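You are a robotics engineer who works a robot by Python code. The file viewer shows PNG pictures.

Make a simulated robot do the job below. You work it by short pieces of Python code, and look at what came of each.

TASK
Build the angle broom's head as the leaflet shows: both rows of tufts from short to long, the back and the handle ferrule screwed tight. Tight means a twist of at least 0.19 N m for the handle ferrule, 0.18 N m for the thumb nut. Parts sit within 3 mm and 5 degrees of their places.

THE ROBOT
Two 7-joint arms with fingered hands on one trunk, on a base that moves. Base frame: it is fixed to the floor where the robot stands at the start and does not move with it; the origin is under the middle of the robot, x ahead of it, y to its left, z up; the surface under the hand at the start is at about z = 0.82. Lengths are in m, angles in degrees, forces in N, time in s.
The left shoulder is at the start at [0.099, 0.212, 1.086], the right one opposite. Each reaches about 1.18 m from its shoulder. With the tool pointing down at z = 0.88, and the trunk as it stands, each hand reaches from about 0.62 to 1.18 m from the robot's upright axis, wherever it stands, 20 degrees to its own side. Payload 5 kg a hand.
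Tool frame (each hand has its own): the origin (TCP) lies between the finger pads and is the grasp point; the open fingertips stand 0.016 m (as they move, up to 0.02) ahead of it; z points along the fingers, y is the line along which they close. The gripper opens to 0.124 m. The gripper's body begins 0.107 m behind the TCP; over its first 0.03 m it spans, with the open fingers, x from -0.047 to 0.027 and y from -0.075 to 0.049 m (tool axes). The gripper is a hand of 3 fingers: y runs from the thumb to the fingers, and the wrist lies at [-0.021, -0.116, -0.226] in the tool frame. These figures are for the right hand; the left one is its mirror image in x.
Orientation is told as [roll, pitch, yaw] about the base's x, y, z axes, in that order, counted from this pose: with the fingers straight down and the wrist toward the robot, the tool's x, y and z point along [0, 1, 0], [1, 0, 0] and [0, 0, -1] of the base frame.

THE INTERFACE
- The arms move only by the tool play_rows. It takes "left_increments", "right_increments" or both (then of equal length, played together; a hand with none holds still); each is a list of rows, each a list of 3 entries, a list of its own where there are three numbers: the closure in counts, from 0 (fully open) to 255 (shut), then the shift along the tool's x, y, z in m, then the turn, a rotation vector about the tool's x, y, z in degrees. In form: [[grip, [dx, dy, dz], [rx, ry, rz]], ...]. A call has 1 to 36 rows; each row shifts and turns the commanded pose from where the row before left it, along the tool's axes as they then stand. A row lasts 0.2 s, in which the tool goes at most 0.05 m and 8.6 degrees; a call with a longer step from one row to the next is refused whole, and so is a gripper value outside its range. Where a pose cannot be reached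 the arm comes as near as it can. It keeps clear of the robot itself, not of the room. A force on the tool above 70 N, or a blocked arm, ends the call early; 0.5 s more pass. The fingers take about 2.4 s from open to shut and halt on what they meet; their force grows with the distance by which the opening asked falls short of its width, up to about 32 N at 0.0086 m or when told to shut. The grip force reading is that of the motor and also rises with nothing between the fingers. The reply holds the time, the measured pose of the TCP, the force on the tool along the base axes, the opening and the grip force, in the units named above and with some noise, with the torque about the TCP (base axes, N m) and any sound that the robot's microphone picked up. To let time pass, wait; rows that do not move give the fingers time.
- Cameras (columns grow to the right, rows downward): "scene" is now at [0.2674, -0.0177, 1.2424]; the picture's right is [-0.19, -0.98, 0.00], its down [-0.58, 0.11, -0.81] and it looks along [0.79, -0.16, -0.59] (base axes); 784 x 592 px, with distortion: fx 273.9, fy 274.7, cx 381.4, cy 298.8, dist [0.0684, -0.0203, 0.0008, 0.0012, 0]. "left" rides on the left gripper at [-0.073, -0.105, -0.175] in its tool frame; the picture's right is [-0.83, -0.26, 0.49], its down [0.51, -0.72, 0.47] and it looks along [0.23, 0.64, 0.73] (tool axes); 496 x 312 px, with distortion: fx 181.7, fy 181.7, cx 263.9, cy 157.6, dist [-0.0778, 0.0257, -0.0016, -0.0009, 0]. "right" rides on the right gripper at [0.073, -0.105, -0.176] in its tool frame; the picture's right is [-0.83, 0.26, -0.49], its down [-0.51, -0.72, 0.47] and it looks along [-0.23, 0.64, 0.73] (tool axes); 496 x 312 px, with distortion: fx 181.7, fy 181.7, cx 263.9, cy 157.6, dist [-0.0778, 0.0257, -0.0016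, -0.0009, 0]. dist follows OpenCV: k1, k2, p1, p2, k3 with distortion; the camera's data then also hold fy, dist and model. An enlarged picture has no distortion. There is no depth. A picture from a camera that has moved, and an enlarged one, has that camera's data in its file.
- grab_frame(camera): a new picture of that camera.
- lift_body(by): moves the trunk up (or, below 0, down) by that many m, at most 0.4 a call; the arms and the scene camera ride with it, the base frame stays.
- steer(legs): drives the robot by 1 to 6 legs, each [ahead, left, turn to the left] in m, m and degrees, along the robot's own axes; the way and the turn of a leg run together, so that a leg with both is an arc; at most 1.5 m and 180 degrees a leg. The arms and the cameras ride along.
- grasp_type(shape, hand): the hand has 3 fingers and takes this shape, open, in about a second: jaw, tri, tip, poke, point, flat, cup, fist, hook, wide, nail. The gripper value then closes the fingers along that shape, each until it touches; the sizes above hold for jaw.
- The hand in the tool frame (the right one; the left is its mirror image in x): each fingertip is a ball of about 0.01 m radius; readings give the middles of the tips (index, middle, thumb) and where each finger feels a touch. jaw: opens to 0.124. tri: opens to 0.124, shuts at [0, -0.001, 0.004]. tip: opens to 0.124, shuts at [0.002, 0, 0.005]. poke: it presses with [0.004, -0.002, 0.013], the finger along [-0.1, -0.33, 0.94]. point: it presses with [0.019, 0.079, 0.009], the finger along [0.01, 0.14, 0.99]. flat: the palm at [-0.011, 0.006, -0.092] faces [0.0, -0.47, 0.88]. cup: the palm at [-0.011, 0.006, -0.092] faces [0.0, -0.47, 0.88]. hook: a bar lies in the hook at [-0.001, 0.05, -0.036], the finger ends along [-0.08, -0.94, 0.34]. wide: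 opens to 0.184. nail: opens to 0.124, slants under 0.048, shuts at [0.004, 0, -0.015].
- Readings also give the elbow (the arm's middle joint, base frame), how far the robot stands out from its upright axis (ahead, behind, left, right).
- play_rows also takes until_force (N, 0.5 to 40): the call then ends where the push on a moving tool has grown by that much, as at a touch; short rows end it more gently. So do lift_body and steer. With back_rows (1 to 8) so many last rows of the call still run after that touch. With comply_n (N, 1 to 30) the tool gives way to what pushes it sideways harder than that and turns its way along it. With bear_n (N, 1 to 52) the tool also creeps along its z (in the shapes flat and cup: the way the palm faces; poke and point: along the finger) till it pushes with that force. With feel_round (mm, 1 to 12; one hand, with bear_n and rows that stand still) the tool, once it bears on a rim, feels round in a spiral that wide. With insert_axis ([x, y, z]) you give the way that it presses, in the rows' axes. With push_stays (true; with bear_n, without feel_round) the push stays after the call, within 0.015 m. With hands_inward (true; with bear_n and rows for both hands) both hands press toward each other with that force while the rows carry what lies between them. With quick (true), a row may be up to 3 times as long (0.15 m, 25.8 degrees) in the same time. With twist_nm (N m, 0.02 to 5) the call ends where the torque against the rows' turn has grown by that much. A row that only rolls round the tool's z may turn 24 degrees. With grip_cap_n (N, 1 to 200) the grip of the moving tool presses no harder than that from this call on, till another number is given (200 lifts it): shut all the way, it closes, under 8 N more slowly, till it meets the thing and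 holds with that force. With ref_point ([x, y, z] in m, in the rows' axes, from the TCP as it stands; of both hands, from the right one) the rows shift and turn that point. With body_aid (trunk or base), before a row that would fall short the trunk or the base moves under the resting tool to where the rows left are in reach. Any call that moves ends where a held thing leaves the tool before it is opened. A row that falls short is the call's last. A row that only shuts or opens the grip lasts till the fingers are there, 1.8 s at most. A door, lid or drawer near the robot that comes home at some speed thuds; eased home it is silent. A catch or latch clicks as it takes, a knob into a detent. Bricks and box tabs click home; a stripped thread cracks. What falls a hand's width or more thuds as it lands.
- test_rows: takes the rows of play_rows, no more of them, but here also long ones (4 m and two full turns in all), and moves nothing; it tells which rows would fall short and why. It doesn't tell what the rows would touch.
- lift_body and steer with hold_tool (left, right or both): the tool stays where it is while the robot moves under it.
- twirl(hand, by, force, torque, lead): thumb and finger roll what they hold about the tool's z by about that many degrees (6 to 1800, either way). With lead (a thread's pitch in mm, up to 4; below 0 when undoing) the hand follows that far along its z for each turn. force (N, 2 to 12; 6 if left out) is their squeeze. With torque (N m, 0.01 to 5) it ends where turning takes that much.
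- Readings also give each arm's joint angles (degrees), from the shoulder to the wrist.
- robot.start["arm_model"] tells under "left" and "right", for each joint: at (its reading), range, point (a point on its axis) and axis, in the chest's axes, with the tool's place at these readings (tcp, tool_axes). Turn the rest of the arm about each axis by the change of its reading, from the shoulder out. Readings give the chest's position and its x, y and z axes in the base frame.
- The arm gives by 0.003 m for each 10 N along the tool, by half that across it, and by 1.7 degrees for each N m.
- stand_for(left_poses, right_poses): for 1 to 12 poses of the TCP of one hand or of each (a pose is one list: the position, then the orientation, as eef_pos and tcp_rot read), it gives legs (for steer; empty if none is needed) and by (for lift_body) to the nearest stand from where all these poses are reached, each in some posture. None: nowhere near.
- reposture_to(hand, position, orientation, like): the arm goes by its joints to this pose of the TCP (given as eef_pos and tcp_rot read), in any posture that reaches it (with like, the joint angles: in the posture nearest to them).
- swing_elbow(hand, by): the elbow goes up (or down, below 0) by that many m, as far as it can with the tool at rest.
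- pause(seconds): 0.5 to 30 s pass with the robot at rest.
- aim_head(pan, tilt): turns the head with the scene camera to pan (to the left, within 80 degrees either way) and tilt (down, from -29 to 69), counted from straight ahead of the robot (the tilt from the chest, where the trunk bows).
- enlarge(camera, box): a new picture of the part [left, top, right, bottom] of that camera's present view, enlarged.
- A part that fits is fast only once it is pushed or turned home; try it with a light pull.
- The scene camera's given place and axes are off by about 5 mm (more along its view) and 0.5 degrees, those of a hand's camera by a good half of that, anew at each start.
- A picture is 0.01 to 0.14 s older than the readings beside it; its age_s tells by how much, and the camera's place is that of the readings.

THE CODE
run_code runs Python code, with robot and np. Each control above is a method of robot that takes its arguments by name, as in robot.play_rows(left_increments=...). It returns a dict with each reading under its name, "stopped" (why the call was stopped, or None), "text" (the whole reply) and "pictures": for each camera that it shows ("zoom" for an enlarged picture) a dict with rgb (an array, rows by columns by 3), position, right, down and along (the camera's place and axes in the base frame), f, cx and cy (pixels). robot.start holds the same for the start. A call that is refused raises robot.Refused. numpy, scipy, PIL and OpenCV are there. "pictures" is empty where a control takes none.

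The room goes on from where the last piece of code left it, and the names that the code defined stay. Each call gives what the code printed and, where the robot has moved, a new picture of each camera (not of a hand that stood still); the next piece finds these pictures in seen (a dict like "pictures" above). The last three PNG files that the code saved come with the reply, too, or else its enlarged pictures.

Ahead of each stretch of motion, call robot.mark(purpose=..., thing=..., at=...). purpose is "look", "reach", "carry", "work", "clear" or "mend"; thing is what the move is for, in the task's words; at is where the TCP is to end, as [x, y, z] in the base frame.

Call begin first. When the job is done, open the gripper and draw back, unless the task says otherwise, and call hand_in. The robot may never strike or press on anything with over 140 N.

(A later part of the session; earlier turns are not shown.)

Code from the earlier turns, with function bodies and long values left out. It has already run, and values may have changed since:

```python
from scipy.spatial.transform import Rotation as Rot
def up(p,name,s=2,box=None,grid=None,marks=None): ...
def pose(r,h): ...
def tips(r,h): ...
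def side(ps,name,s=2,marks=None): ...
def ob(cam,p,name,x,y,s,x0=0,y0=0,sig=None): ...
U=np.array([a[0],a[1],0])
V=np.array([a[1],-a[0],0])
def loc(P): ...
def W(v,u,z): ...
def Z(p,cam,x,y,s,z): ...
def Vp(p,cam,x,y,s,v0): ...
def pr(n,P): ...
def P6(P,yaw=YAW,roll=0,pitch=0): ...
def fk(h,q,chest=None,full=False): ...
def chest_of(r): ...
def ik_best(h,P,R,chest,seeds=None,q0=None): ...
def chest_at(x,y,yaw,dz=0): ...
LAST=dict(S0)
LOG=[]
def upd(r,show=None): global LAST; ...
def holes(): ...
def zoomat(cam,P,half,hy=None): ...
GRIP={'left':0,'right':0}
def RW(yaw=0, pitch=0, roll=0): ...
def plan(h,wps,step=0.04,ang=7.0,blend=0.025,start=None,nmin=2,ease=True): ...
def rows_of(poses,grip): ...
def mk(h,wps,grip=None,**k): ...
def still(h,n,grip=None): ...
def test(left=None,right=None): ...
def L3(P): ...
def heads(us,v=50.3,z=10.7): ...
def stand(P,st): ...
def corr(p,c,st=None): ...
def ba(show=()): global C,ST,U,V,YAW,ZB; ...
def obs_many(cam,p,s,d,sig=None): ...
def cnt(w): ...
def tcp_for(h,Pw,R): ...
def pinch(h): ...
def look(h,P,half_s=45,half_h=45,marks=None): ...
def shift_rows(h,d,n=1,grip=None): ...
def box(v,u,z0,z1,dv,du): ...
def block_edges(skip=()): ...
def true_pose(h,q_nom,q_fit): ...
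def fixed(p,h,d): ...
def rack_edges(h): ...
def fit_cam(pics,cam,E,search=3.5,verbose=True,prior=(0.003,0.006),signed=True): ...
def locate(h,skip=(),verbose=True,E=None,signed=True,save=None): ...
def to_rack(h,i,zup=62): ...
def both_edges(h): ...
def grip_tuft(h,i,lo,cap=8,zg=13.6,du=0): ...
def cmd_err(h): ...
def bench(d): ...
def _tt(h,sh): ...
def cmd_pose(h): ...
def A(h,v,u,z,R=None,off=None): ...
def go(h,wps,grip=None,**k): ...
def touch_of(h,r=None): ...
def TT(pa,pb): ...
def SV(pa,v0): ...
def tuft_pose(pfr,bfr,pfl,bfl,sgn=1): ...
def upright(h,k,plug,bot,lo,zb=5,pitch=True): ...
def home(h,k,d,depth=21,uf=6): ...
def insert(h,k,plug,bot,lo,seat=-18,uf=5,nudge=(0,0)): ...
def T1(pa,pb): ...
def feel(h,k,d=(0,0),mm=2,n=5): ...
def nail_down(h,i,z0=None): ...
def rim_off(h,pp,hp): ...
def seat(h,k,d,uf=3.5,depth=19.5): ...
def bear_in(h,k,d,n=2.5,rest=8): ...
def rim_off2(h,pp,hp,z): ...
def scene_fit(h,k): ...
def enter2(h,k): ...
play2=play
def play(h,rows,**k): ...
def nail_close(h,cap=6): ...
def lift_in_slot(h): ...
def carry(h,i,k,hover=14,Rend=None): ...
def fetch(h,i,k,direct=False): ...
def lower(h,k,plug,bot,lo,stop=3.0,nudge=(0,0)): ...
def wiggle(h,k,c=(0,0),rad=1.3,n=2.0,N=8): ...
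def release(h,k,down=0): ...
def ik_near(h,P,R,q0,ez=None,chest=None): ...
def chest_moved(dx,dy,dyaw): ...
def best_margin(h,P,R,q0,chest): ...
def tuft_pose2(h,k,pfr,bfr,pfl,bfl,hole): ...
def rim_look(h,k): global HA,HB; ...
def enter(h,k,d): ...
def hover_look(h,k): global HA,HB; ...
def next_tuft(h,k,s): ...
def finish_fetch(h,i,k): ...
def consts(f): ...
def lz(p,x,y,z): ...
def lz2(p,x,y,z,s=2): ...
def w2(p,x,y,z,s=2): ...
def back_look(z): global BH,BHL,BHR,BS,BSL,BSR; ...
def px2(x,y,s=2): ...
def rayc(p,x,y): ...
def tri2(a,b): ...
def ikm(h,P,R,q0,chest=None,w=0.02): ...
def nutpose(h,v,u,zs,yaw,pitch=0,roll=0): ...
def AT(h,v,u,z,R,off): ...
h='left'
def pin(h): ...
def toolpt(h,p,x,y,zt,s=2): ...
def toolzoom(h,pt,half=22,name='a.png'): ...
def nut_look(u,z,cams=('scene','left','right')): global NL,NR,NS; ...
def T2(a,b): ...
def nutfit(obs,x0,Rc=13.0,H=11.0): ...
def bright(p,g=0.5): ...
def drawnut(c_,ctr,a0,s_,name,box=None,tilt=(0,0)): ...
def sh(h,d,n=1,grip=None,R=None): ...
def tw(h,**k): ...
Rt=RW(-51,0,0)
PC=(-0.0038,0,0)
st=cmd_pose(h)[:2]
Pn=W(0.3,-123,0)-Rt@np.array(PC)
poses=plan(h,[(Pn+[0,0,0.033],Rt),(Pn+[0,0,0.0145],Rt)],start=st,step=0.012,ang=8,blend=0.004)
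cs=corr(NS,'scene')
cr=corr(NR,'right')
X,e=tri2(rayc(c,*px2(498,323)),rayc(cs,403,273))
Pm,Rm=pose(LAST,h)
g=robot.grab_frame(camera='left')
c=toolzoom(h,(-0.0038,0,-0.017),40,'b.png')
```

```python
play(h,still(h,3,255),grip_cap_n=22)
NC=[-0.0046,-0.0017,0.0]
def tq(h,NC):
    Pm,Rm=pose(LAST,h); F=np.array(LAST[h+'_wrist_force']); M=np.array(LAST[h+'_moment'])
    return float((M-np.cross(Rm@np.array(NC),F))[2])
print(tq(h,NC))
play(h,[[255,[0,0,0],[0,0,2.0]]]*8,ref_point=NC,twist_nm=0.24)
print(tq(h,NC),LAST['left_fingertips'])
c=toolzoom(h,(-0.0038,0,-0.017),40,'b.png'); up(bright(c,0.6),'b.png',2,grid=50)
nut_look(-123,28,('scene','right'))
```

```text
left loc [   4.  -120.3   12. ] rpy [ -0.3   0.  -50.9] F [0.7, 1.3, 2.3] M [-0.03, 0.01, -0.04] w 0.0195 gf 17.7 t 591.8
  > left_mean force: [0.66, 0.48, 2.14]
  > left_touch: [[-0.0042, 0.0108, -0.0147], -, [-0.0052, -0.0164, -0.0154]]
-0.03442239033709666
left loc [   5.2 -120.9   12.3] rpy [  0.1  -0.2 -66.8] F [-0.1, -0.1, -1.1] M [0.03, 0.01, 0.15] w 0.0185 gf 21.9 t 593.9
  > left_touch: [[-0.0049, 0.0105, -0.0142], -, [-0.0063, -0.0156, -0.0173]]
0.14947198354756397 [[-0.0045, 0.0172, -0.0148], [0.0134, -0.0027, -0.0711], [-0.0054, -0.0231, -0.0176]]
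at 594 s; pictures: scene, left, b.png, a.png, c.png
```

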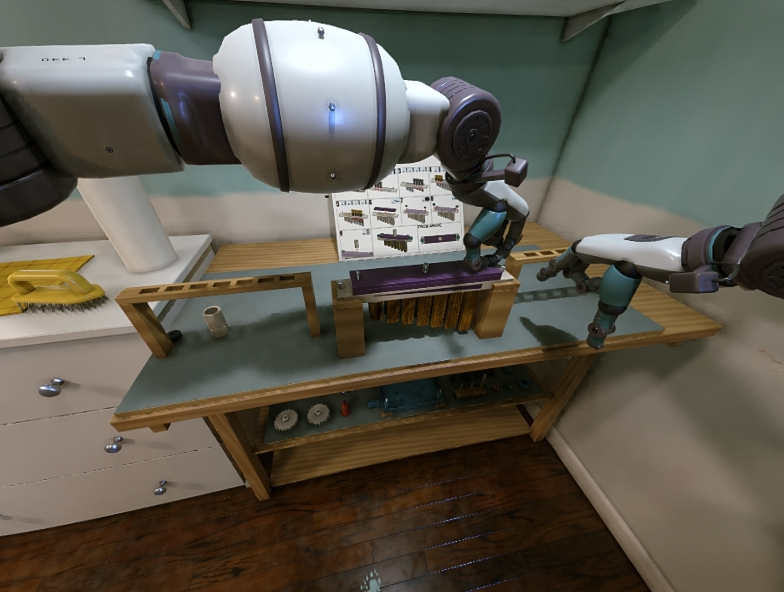

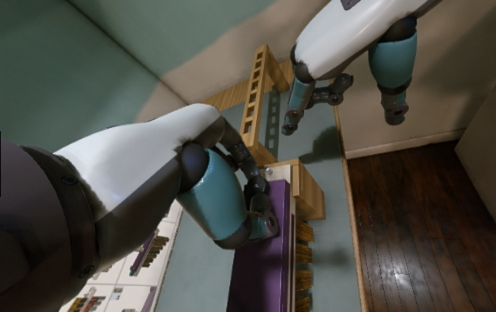

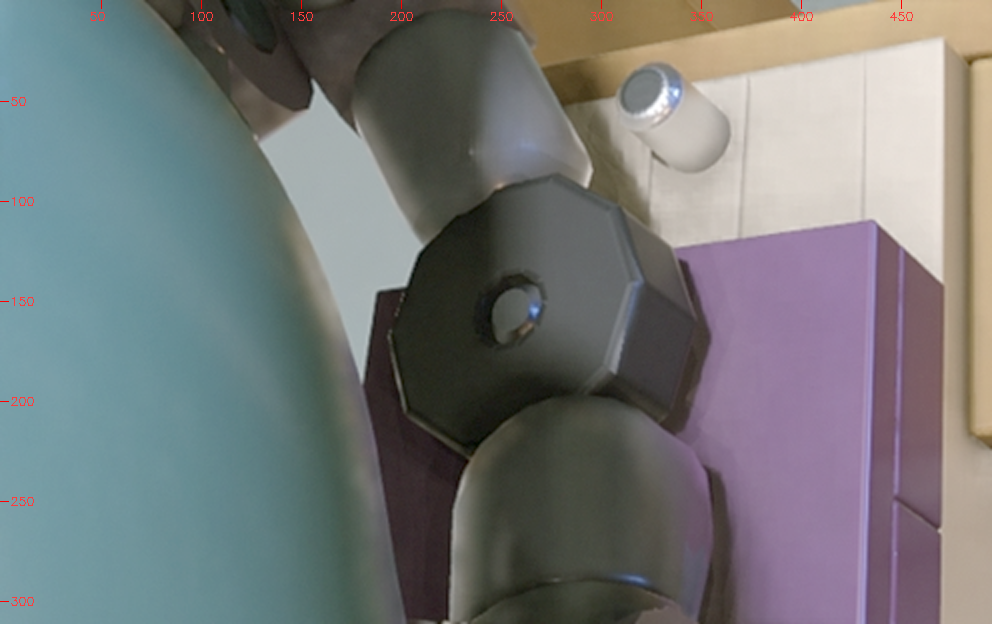

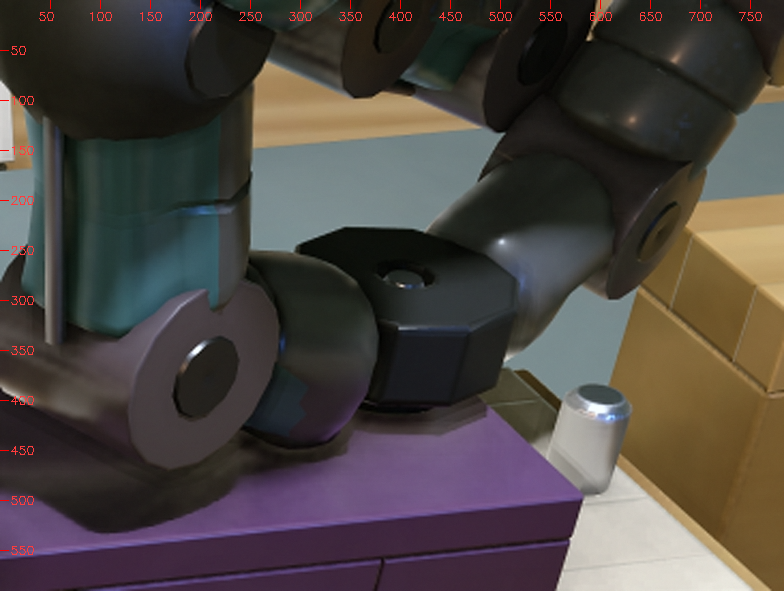

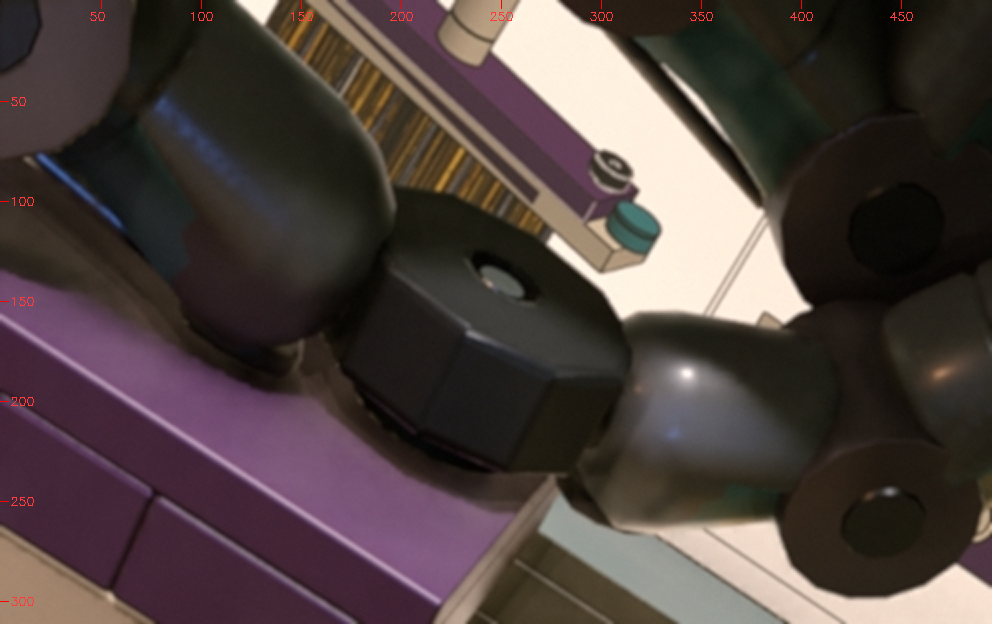

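```python
def nut_angle(cam,u,ztop):
    pass
play(h,[[255,[0,0,0],[0,0,1.5]]]*6,ref_point=NC,twist_nm=0.11,grip_cap_n=30)
print(tq(h,NC),LAST['left_fingertips'])
c=toolzoom(h,(-0.0038,0,-0.017),40,'b.png'); up(bright(c,0.6),'b.png',2,grid=50)
nut_look(-123,28,('scene','right'))
```

```text
left loc [   5.3 -123.3   13.2] rpy [  0.2  -0.3 -75.3] F [-0.4, -1.0, 1.1] M [-0.05, -0.01, 0.2] w 0.0163 gf 30.1 t 595.4
  > left_touch: [[-0.0065, 0.0094, -0.0148], -, [-0.0052, -0.0147, -0.0157]]
0.1947792634986184 [[-0.0058, 0.0161, -0.0155], [0.0134, -0.0027, -0.0711], [-0.0054, -0.0231, -0.0176]]
at 595 s; pictures: scene, left, b.png, a.png, c.png
```

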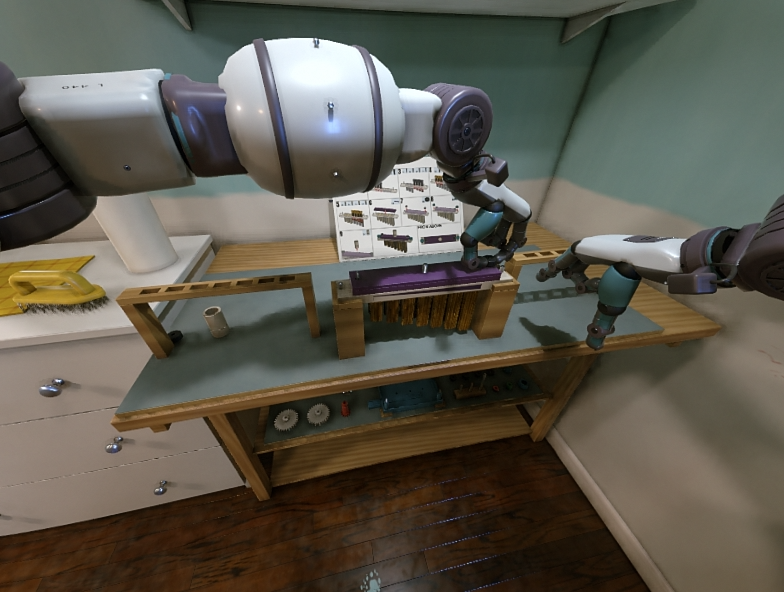

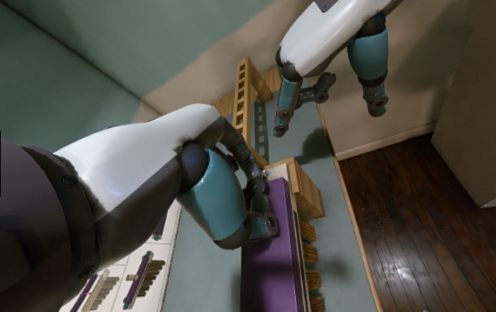

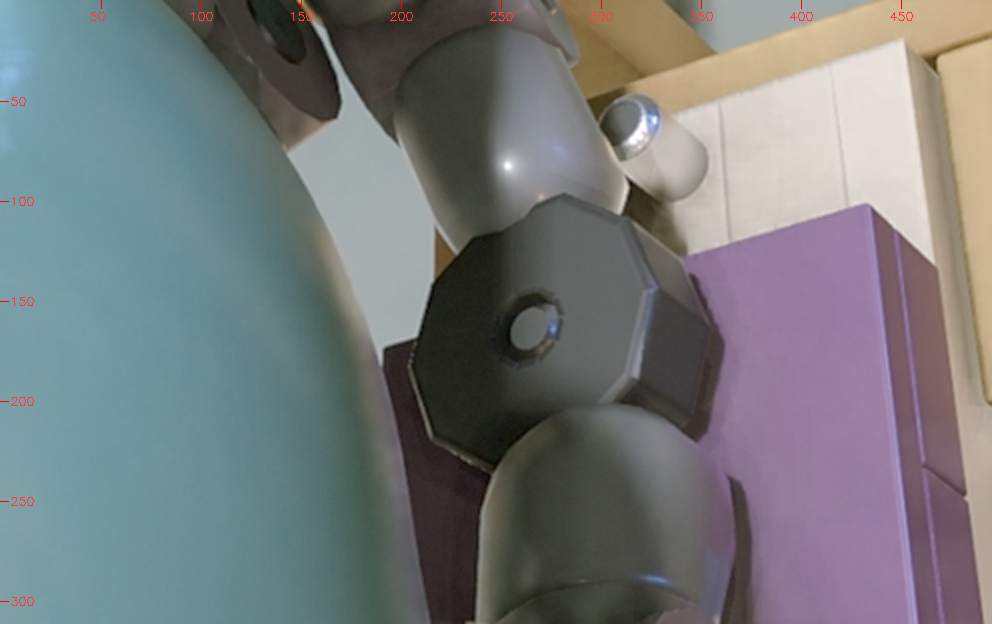

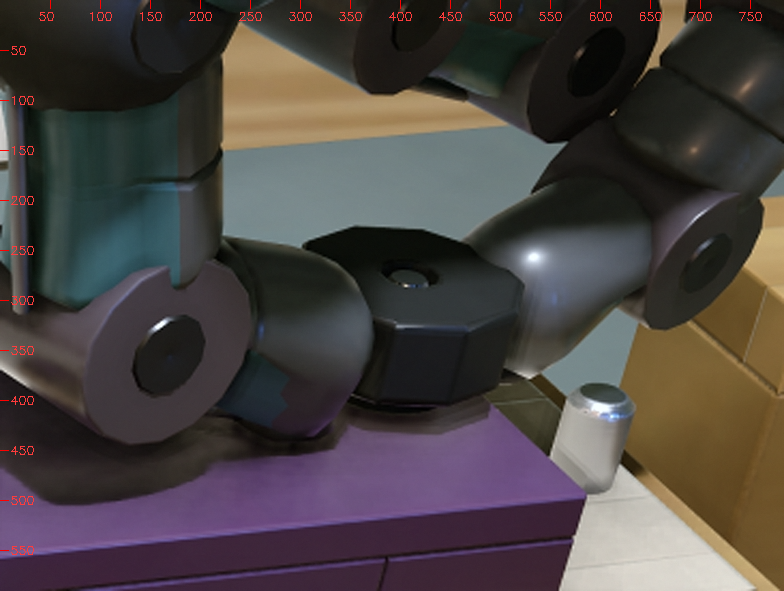

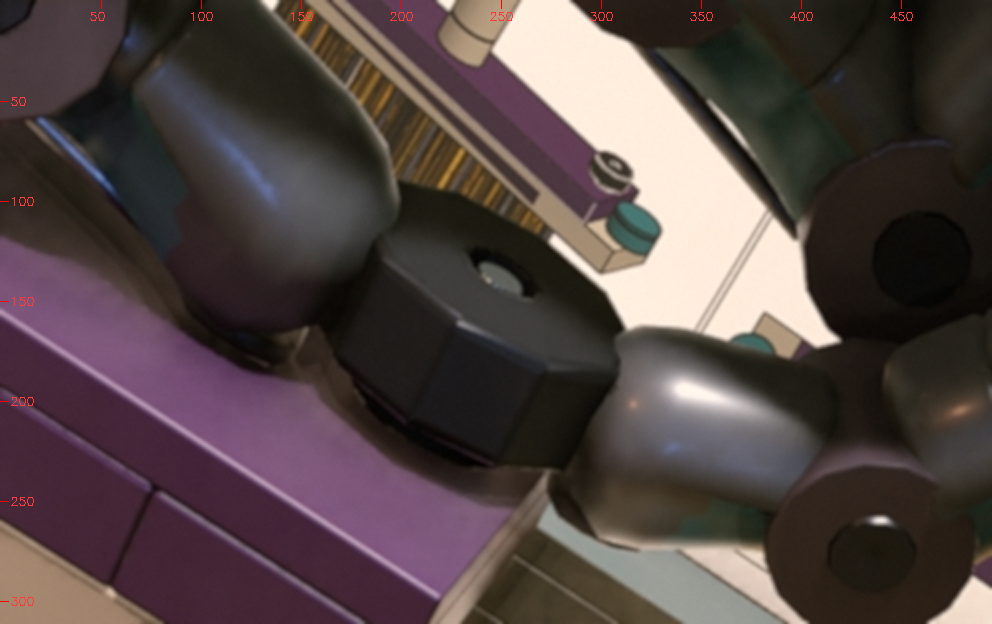

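```python
def tqs(h,NC,n=4):
    out=[tq(h,NC)]
    for i in range(n-1):
        r=robot.pause(seconds=0.5); upd_quiet(r); out.append(tq(h,NC))
    return np.round(out,3),round(float(np.mean(out)),3)
def upd_quiet(r):
    LOG.append(r); LAST.update({k:v for k,v in r.items() if k!='pictures'})
NC=[-0.0056,-0.0028,0.0]
play(h,[[255,[0,0,0],[0,0,1.5]]]*10,ref_point=NC,twist_nm=0.08)
print(tqs(h,NC),LAST['left_fingertips'])
c=toolzoom(h,(-0.0038,0,-0.017),40,'b.png'); up(bright(c,0.6),'b.png',2,grid=50)
nut_look(-123,28,('scene','right'))
```

```text
left loc [   4.9 -123.3   13.4] rpy [ -0.1  -0.1 -79.4] F [0.2, -1.3, 0.3] M [0.01, -0.02, 0.22] w 0.0163 gf 29.9 t 596.6
STOPPED: stopped in row 4 (left hand): the torque grew by the amount asked; the commanded pose is now the measured one
  > left_touch: [[-0.0063, 0.0096, -0.0148], -, [-0.0064, -0.0148, -0.016]]
(array([0.213, 0.241, 0.296, 0.306]), 0.264) [[-0.0058, 0.0161, -0.0155], [0.0134, -0.0027, -0.0711], [-0.0062, -0.0228, -0.0172]]
at 598 s; pictures: scene, left, b.png, a.png, c.png
```

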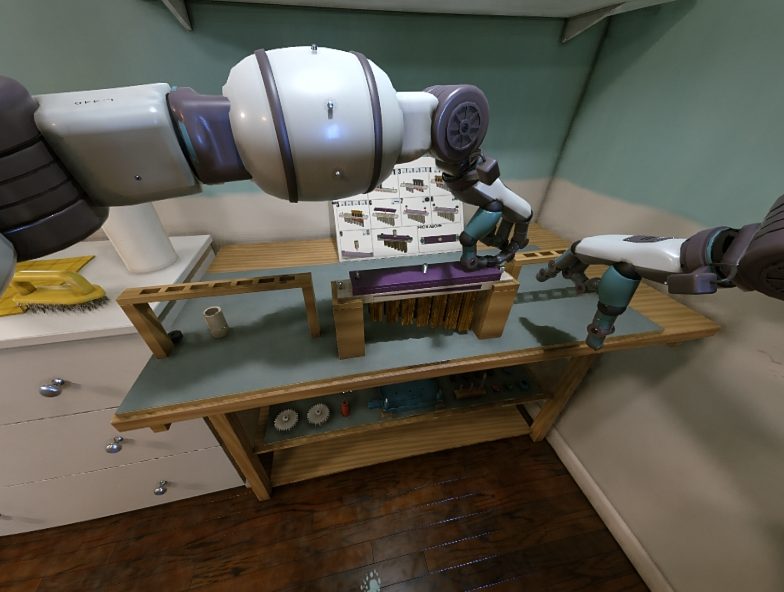

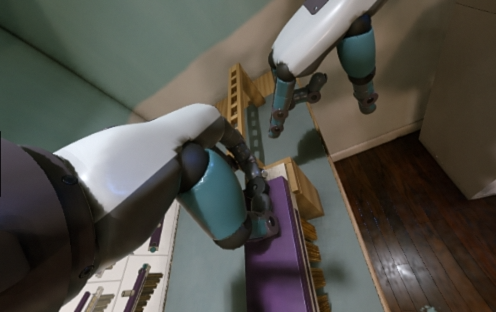

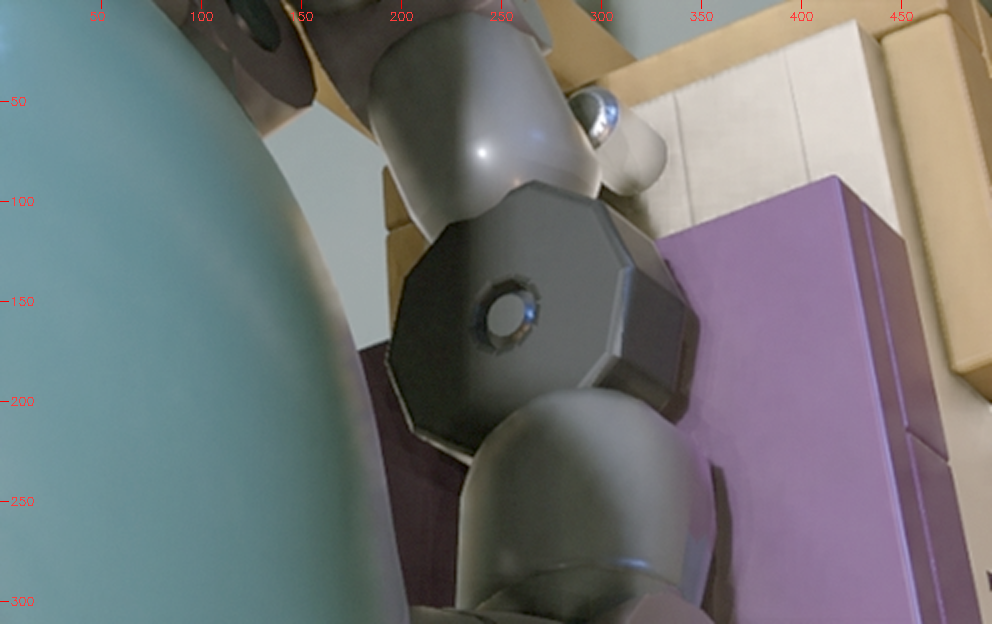

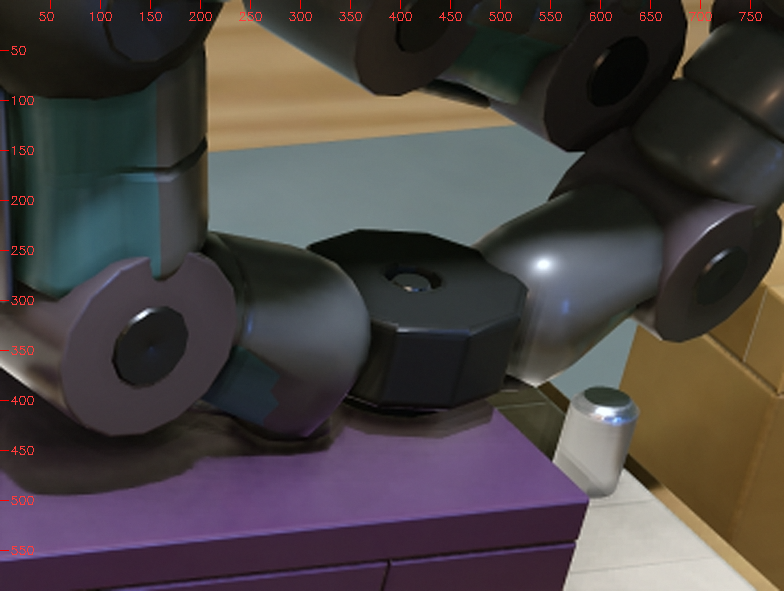

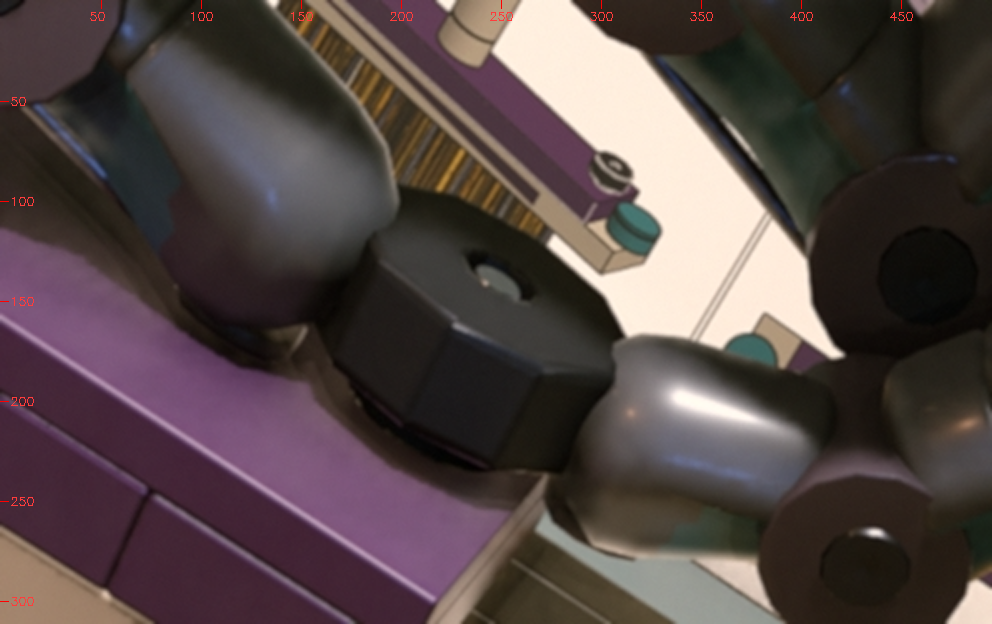

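```python
robot.mark(purpose='clear',thing='thumb nut 1',at=L3(W(5,-123,60)))
play(h,still(h,2,cnt(33)),grip_cap_n=6)
Pm,Rm=pose(LAST,h)
HS=zoomat('scene',Pm+[0,0,0.08],60); up(bright(HS,0.7),'a.png',1,grid=50)
HR=zoomat('right',Pm+[0,0,0.06],75); up(bright(HR,0.7),'b.png',2,grid=50)
print(LAST['left_fingertips'])
```

```text
left loc [   4.7 -123.3   13.5] rpy [ -0.1  -0.1 -79.9] F [-0.2, 0.6, 0.0] M [0.03, -0.01, 0.01] w 0.0354 gf 0.0 t 599.7
  > left_mean force: [-0.15, -0.1, 0.08]
[[-0.0038, 0.0275, -0.0137], [0.0125, -0.0037, -0.0569], [-0.0021, -0.0282, -0.016]]
at 600 s; pictures: scene, left, a.png, b.png
```

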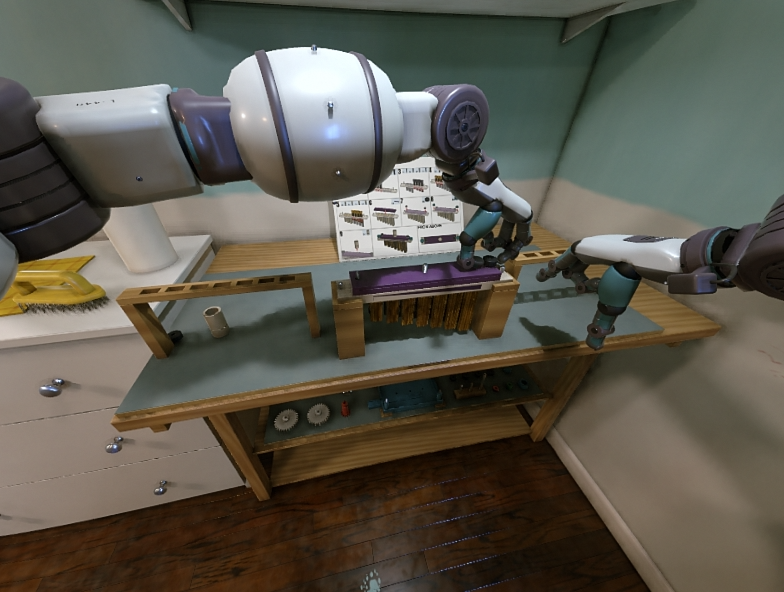

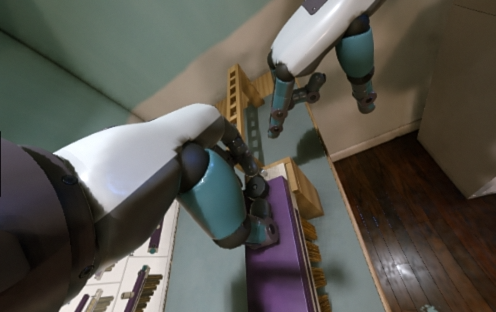

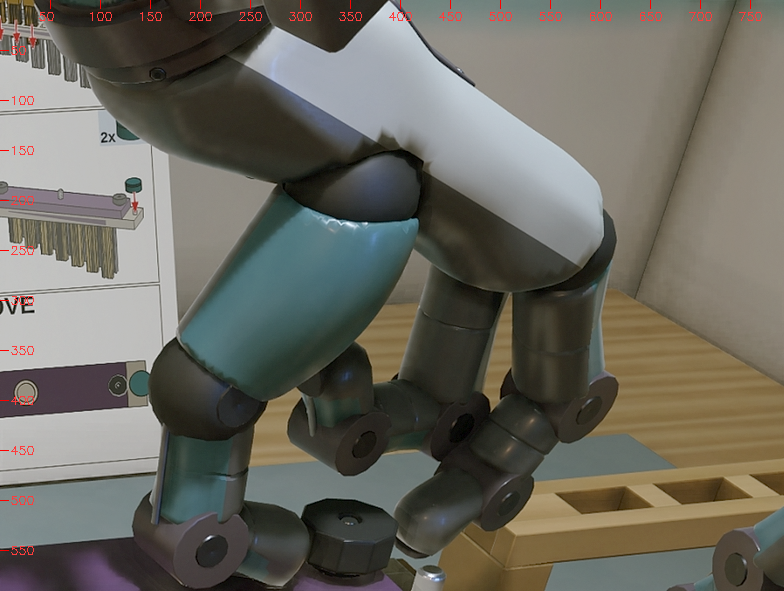

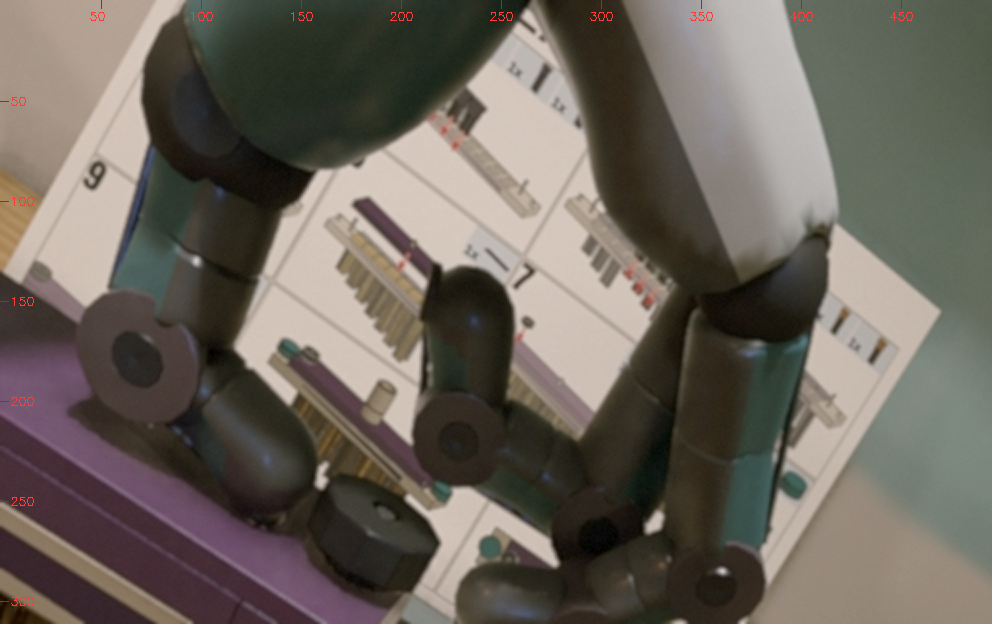

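```python
cs=corr(HS,'scene'); cr=corr(HR,'right')
Pm,Rm=pose(LAST,h)
for nm,(a_,b_) in dict(iPIP=((590,410),(717,585)),tIP=((211,551),(138,358)),tMCP=((236,410),(205,112)),mDIP=((363,443),(458,440)),mPIP=((461,422),(598,535)),palm=((583,267),(738,280)),nut=((350,520),(388,513))).items():
    X,e=tri2(rayc(cs,*a_),rayc(cr,*px2(*b_))); print(nm,np.round(Rm.T@(X-Pm)*1000,1),round(e,1))
def onx(c_,x,y,xt):
    o,d=rayc(c_,x,y); o=Rm.T@(o-Pm); d=Rm.T@d; return np.round((o+d*(xt/1000-o[0])/d[0])*1000,1)
print('iDIP',onx(cs,513,503,-17),'iPIP rim',onx(cs,618,390,-19),'MCP rim',onx(cs,617,240,-10),'thumb IP rim',onx(cs,133,520,10),'thumb MCP rim',onx(cs,149,390,0))
print('palm edge',[onx(cs,x,y,-25) for x,y in ((230,58),(330,125),(430,172),(583,267))])
```

```text
iPIP [-18.5  60.2 -46.7] 0.7
tIP [-12.7 -54.8 -22.5] 0.2
tMCP [-13.7 -57.1 -64.3] 0.5
mDIP [  2.6   3.3 -36.9] 0.8
mPIP [  4.4  39.1 -35.9] 2.2
palm [-28.9  28.3 -94.3] 1.8
nut [ -6.2  -2.9 -18.8] 0.2
iDIP [-17.   44.3 -20.7] iPIP rim [-19.   67.7 -51.9] MCP rim [-10.   59.7 -92. ] thumb IP rim [ 10.  -64.2 -22.4] thumb MCP rim [  0.  -74.4 -66.5]
palm edge [array([ -25. ,  -88.2, -154.9]), array([ -25. ,  -57.4, -137.8]), array([ -25. ,  -24.9, -123.7]), array([-25. ,  33.2, -93.2])]
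at 600 s; pictures: none, as the robot has not moved
```

```python
robot.mark(purpose='reach',thing='bumper 1',at=L3(W(-70,-206,-140)))
r=robot.grasp_type(shape='point',hand='right'); upd(r,['right']); GRIP['right']=0
r=robot.pause(seconds=0.8); upd_quiet(r)
print(LAST['right_fingertips'])
Pm,Rm=pose(LAST,'right')
HS=zoomat('scene',Pm+Rm@np.array([0,0.02,-0.06]),85); up(bright(HS,0.7),'a.png',1,grid=50)
HL=zoomat('left',Pm+Rm@np.array([0,0.02,-0.06]),100); up(bright(HL,0.7),'b.png',2,grid=50)
BN=zoomat('right',W(40,-187,-125),55); up(bright(BN,0.7),'c.png',2,grid=50)
```

```text
right loc [ -91.8 -225.3  -21.7] rpy [  0.  -14.8   0.2] F [0.4, -0.5, -0.8] M [0.0, 0.02, -0.02] w 0.0002 gf 0.2 t 601.4
[[0.0187, 0.0778, -0.0005], [-0.0136, -0.0099, -0.0703], [0.0231, 0.0373, -0.0327]]
at 602 s; pictures: scene, right, a.png, b.png, c.png
```

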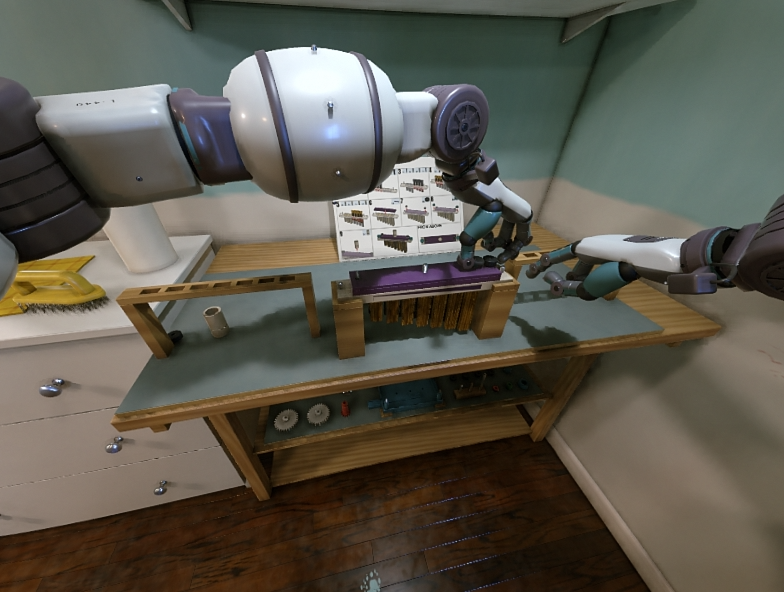

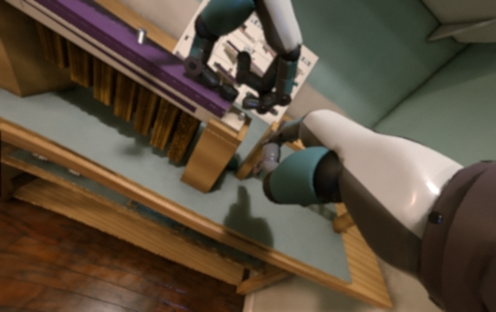

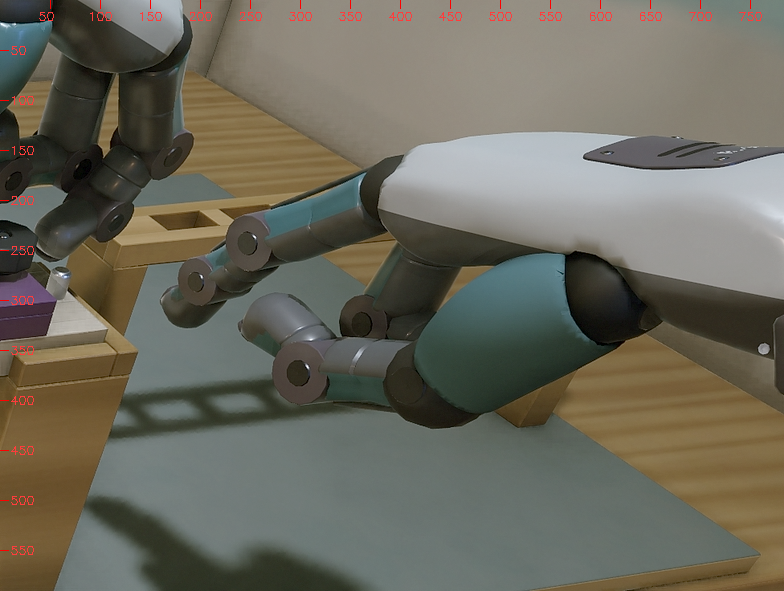

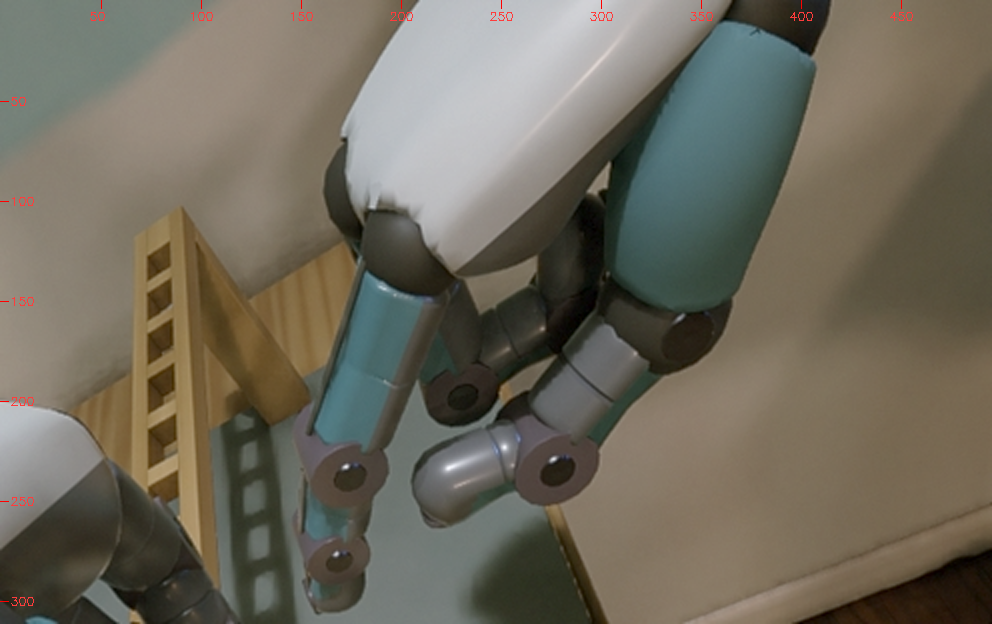

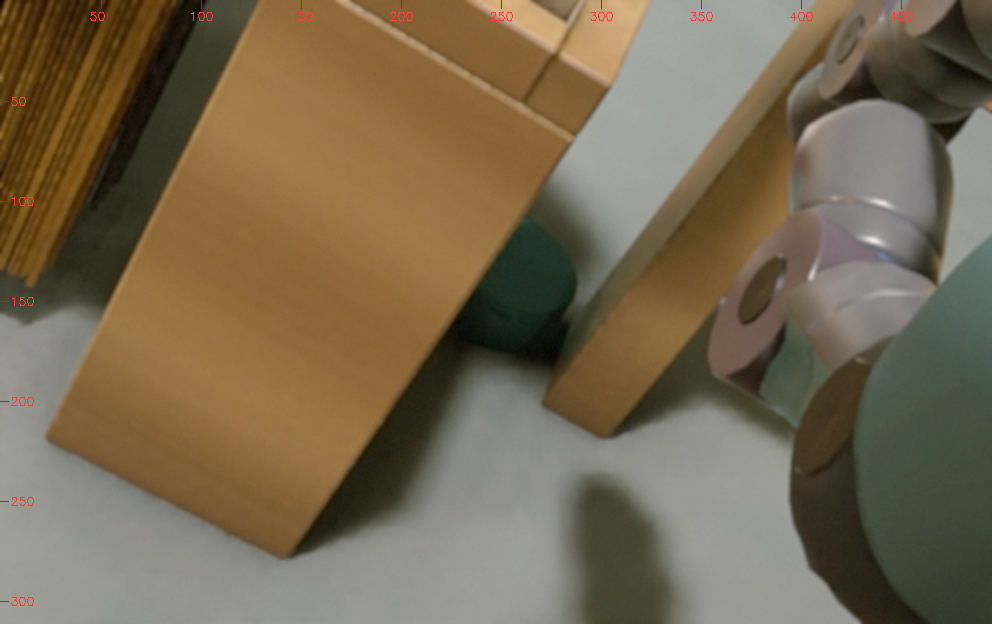

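```python
cs=corr(HS,'scene'); cl=corr(HL,'left')
for nm,(a_,b_) in dict(iPIP=((247,242),(348,476)),iDIP=((196,281),(339,560)),iMCP=((392,188),(408,250)),tIP=((298,372),(557,470)),mPIP=((362,322),(461,396)),palm=((382,208),(455,275))).items():
    X,e=tri2(rayc(cs,*a_),rayc(cl,*px2(*b_))); print(nm,np.round(Rm.T@(X-Pm)*1000,1),round(e,1))
def onx(c_,x,y,xt):
    o,d=rayc(c_,x,y); o=Rm.T@(o-Pm); d=Rm.T@d; return np.round((o+d*(xt/1000-o[0])/d[0])*1000,1)
print('mMCP',onx(cl,*px2(352,185),-13),onx(cl,*px2(324,185),-13),'palm corner',onx(cl,*px2(342,135),-25),'back',onx(cl,*px2(400,15),-15))
cb=corr(BN,'right')
print('jig foot',lz2(cb,287,558,-140),lz2(cb,47,438,-140),'rack foot',lz2(cb,543,403,-140),lz2(cb,609,437,-140),'bumper rim',lz2(cb,577,285,-124),lz2(cb,530,219,-124),lz2(cb,520,315,-124))
```

```text
iPIP [ 28.1  65.4 -49.1] 0.2
iDIP [ 28.1  75.1 -19.1] 0.0
iMCP [ 16.8  38.5 -97. ] 0.7
tIP [ 32.6  12.4 -35.3] 0.3
mPIP [ -3.6  29.5 -38.2] 0.2
palm [ 25.9  30.7 -94.8] 1.7
mMCP [ -13.    46.2 -100.5] [ -13.    52.7 -102.6] palm corner [ -25.    45.4 -106.9] back [ -15.    28.6 -130. ]
jig foot [ -34.8 -169.3 -140. ] [ -35.3 -119.9 -140. ] rack foot [  36.4 -205.  -140. ] [  37.3 -222.9 -140. ] bumper rim [  60.7 -198.8 -124. ] [  73.4 -181.8 -124. ] [  41.3 -189.1 -124. ]
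at 602 s; pictures: none, as the robot has not moved
```

```python
def lean(R,a): return R@Rot.from_euler('y',a,degrees=True).as_matrix()
Rn2=lean(RW(-70,0,0),-12)
print('tool -z in bench',np.round([-Rn2[:,2]@V,-Rn2[:,2]@U,-Rn2[2,2]],3))
BC=np.array([-0.004,-0.001,-0.0155])
Pg2=W(84.6,493,-140+11.5)-Rn2@BC
zt=Rn2[:,2]
stl=cmd_pose('left')[:2]; strr=cmd_pose('right')[:2]
pl_=plan('left',[(stl[0]+[0,0,0.05],None),(W(100,420,62),lean(RW(-70,0,0),-8)),(Pg2-zt*0.17+0.004*V,Rn2),(Pg2-zt*0.032+0.003*V,Rn2)],start=stl,step=0.035,blend=0.03)
Rp=RW(4,-24,0); TT_=np.array([0.0187,0.0778,-0.0005])
print('finger dir',np.round([Rp[:,2]@V,Rp[:,2]@U,Rp[2,2]],3))
def ptip(v,u,z): return W(v,u-1,z)-Rp@TT_
pr_=plan('right',[(ptip(-15,-200,-95),Rp),(ptip(12,-186,-125),Rp)],start=strr,step=0.012,blend=0.02)
rl=rows_of(pl_,cnt(34)); rr=rows_of(pr_,0)
print(len(rl),len(rr))
n_=max(len(rl),len(rr)); rl+=still('left',n_-len(rl),cnt(34)); rr=still('right',n_-len(rr),0)+rr
print(test(left=rl,right=rr))
for p_,r_ in pl_: print(np.round(loc(p_)),end=' ')
print(ikm('left',Pg2,Rn2,LAST['left_joint angles']), ikm('right',ptip(12,-186,-128),Rp,LAST['right_joint angles']))
```

```text
tool -z in bench [0.195 0.071 0.978]
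finger dir [ 0.406  0.028 -0.914]
25 14
every row is in reach
left fingertips at the last pose, as now bent (base frame): [[0.701, 0.336, 0.872], [0.719, 0.371, 0.911], [0.69, 0.389, 0.874]]
right fingertips at the last pose, as now bent (base frame): [[0.525, -0.302, 0.845], [0.415, -0.329, 0.873], [0.474, -0.295, 0.858]]
[   3. -123.   13.] [   3. -123.   27.] [   5. -113.   58.] [ 11. -79.  63.] [ 17. -45.  63.] [ 23. -11.  63.] [29. 24. 63.] [36. 58. 63.] [42. 93. 63.] [ 48. 127.  63.] [ 54. 161.  62.] [ 60. 196.  62.] [ 66. 230.  62.] [ 72. 264.  62.] [ 78. 299.  62.] [ 85. 333.  62.] [ 91. 367.  62.] [ 97. 402.  62.] [104. 435.  54.] [112. 466.  40.] [119. 494.  22.] [116. 502. -11.] [109. 500. -45.] [102. 497. -79.] [  97.  495. -103.] [  95.  495. -113.] (array([114.,  59., -77.,  86., 118., -73., -45.]), 0.0, 42.0, 6) (array([ -4.,  75.,  29., 137.,  27., -44.,  55.]), 0.0, 7.0, 4)
at 602 s; pictures: scene
```

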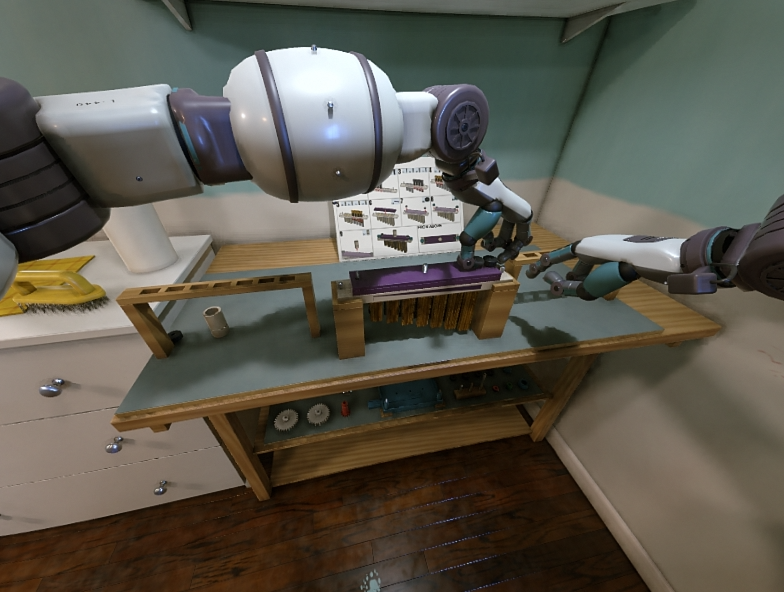

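```python
robot.mark(purpose='reach',thing='thumb nut 2',at=L3(Pg2))
play2(left=rl,right=rr)
print(LAST['left_joint angles'],LAST['right_joint angles'])
N2l=zoomat('left',W(84.6,493,-120),75); up(bright(N2l,0.6),'a.png',2,grid=50)
N2s=zoomat('scene',W(84.6,470,-80),55); up(bright(N2s,0.7),'b.png',1,grid=50)
BN=zoomat('right',W(30,-187,-120),70); up(bright(BN,0.7),'c.png',2,grid=50)
```

```text
left loc [  95.5  494.8 -112.1] rpy [-12.    0.1 -70. ] F [0.2, -0.2, 0.5] M [0.0, -0.02, 0.01] w 0.0342 gf 0.1 t 607.6
right loc [ -57.4 -210.9 -157.5] rpy [  0.1 -24.    3.8] F [0.3, 0.1, -0.1] M [-0.02, 0.03, 0.01] w 0.0002 gf 0.0 t 607.6
[121.6, 58.3, -84.3, 83.9, 121.8, -73.0, -45.6] [-3.1, 75.1, 27.8, 137.1, 27.3, -44.3, 55.3]
at 608 s; pictures: scene, right, left, a.png, b.png, c.png
```

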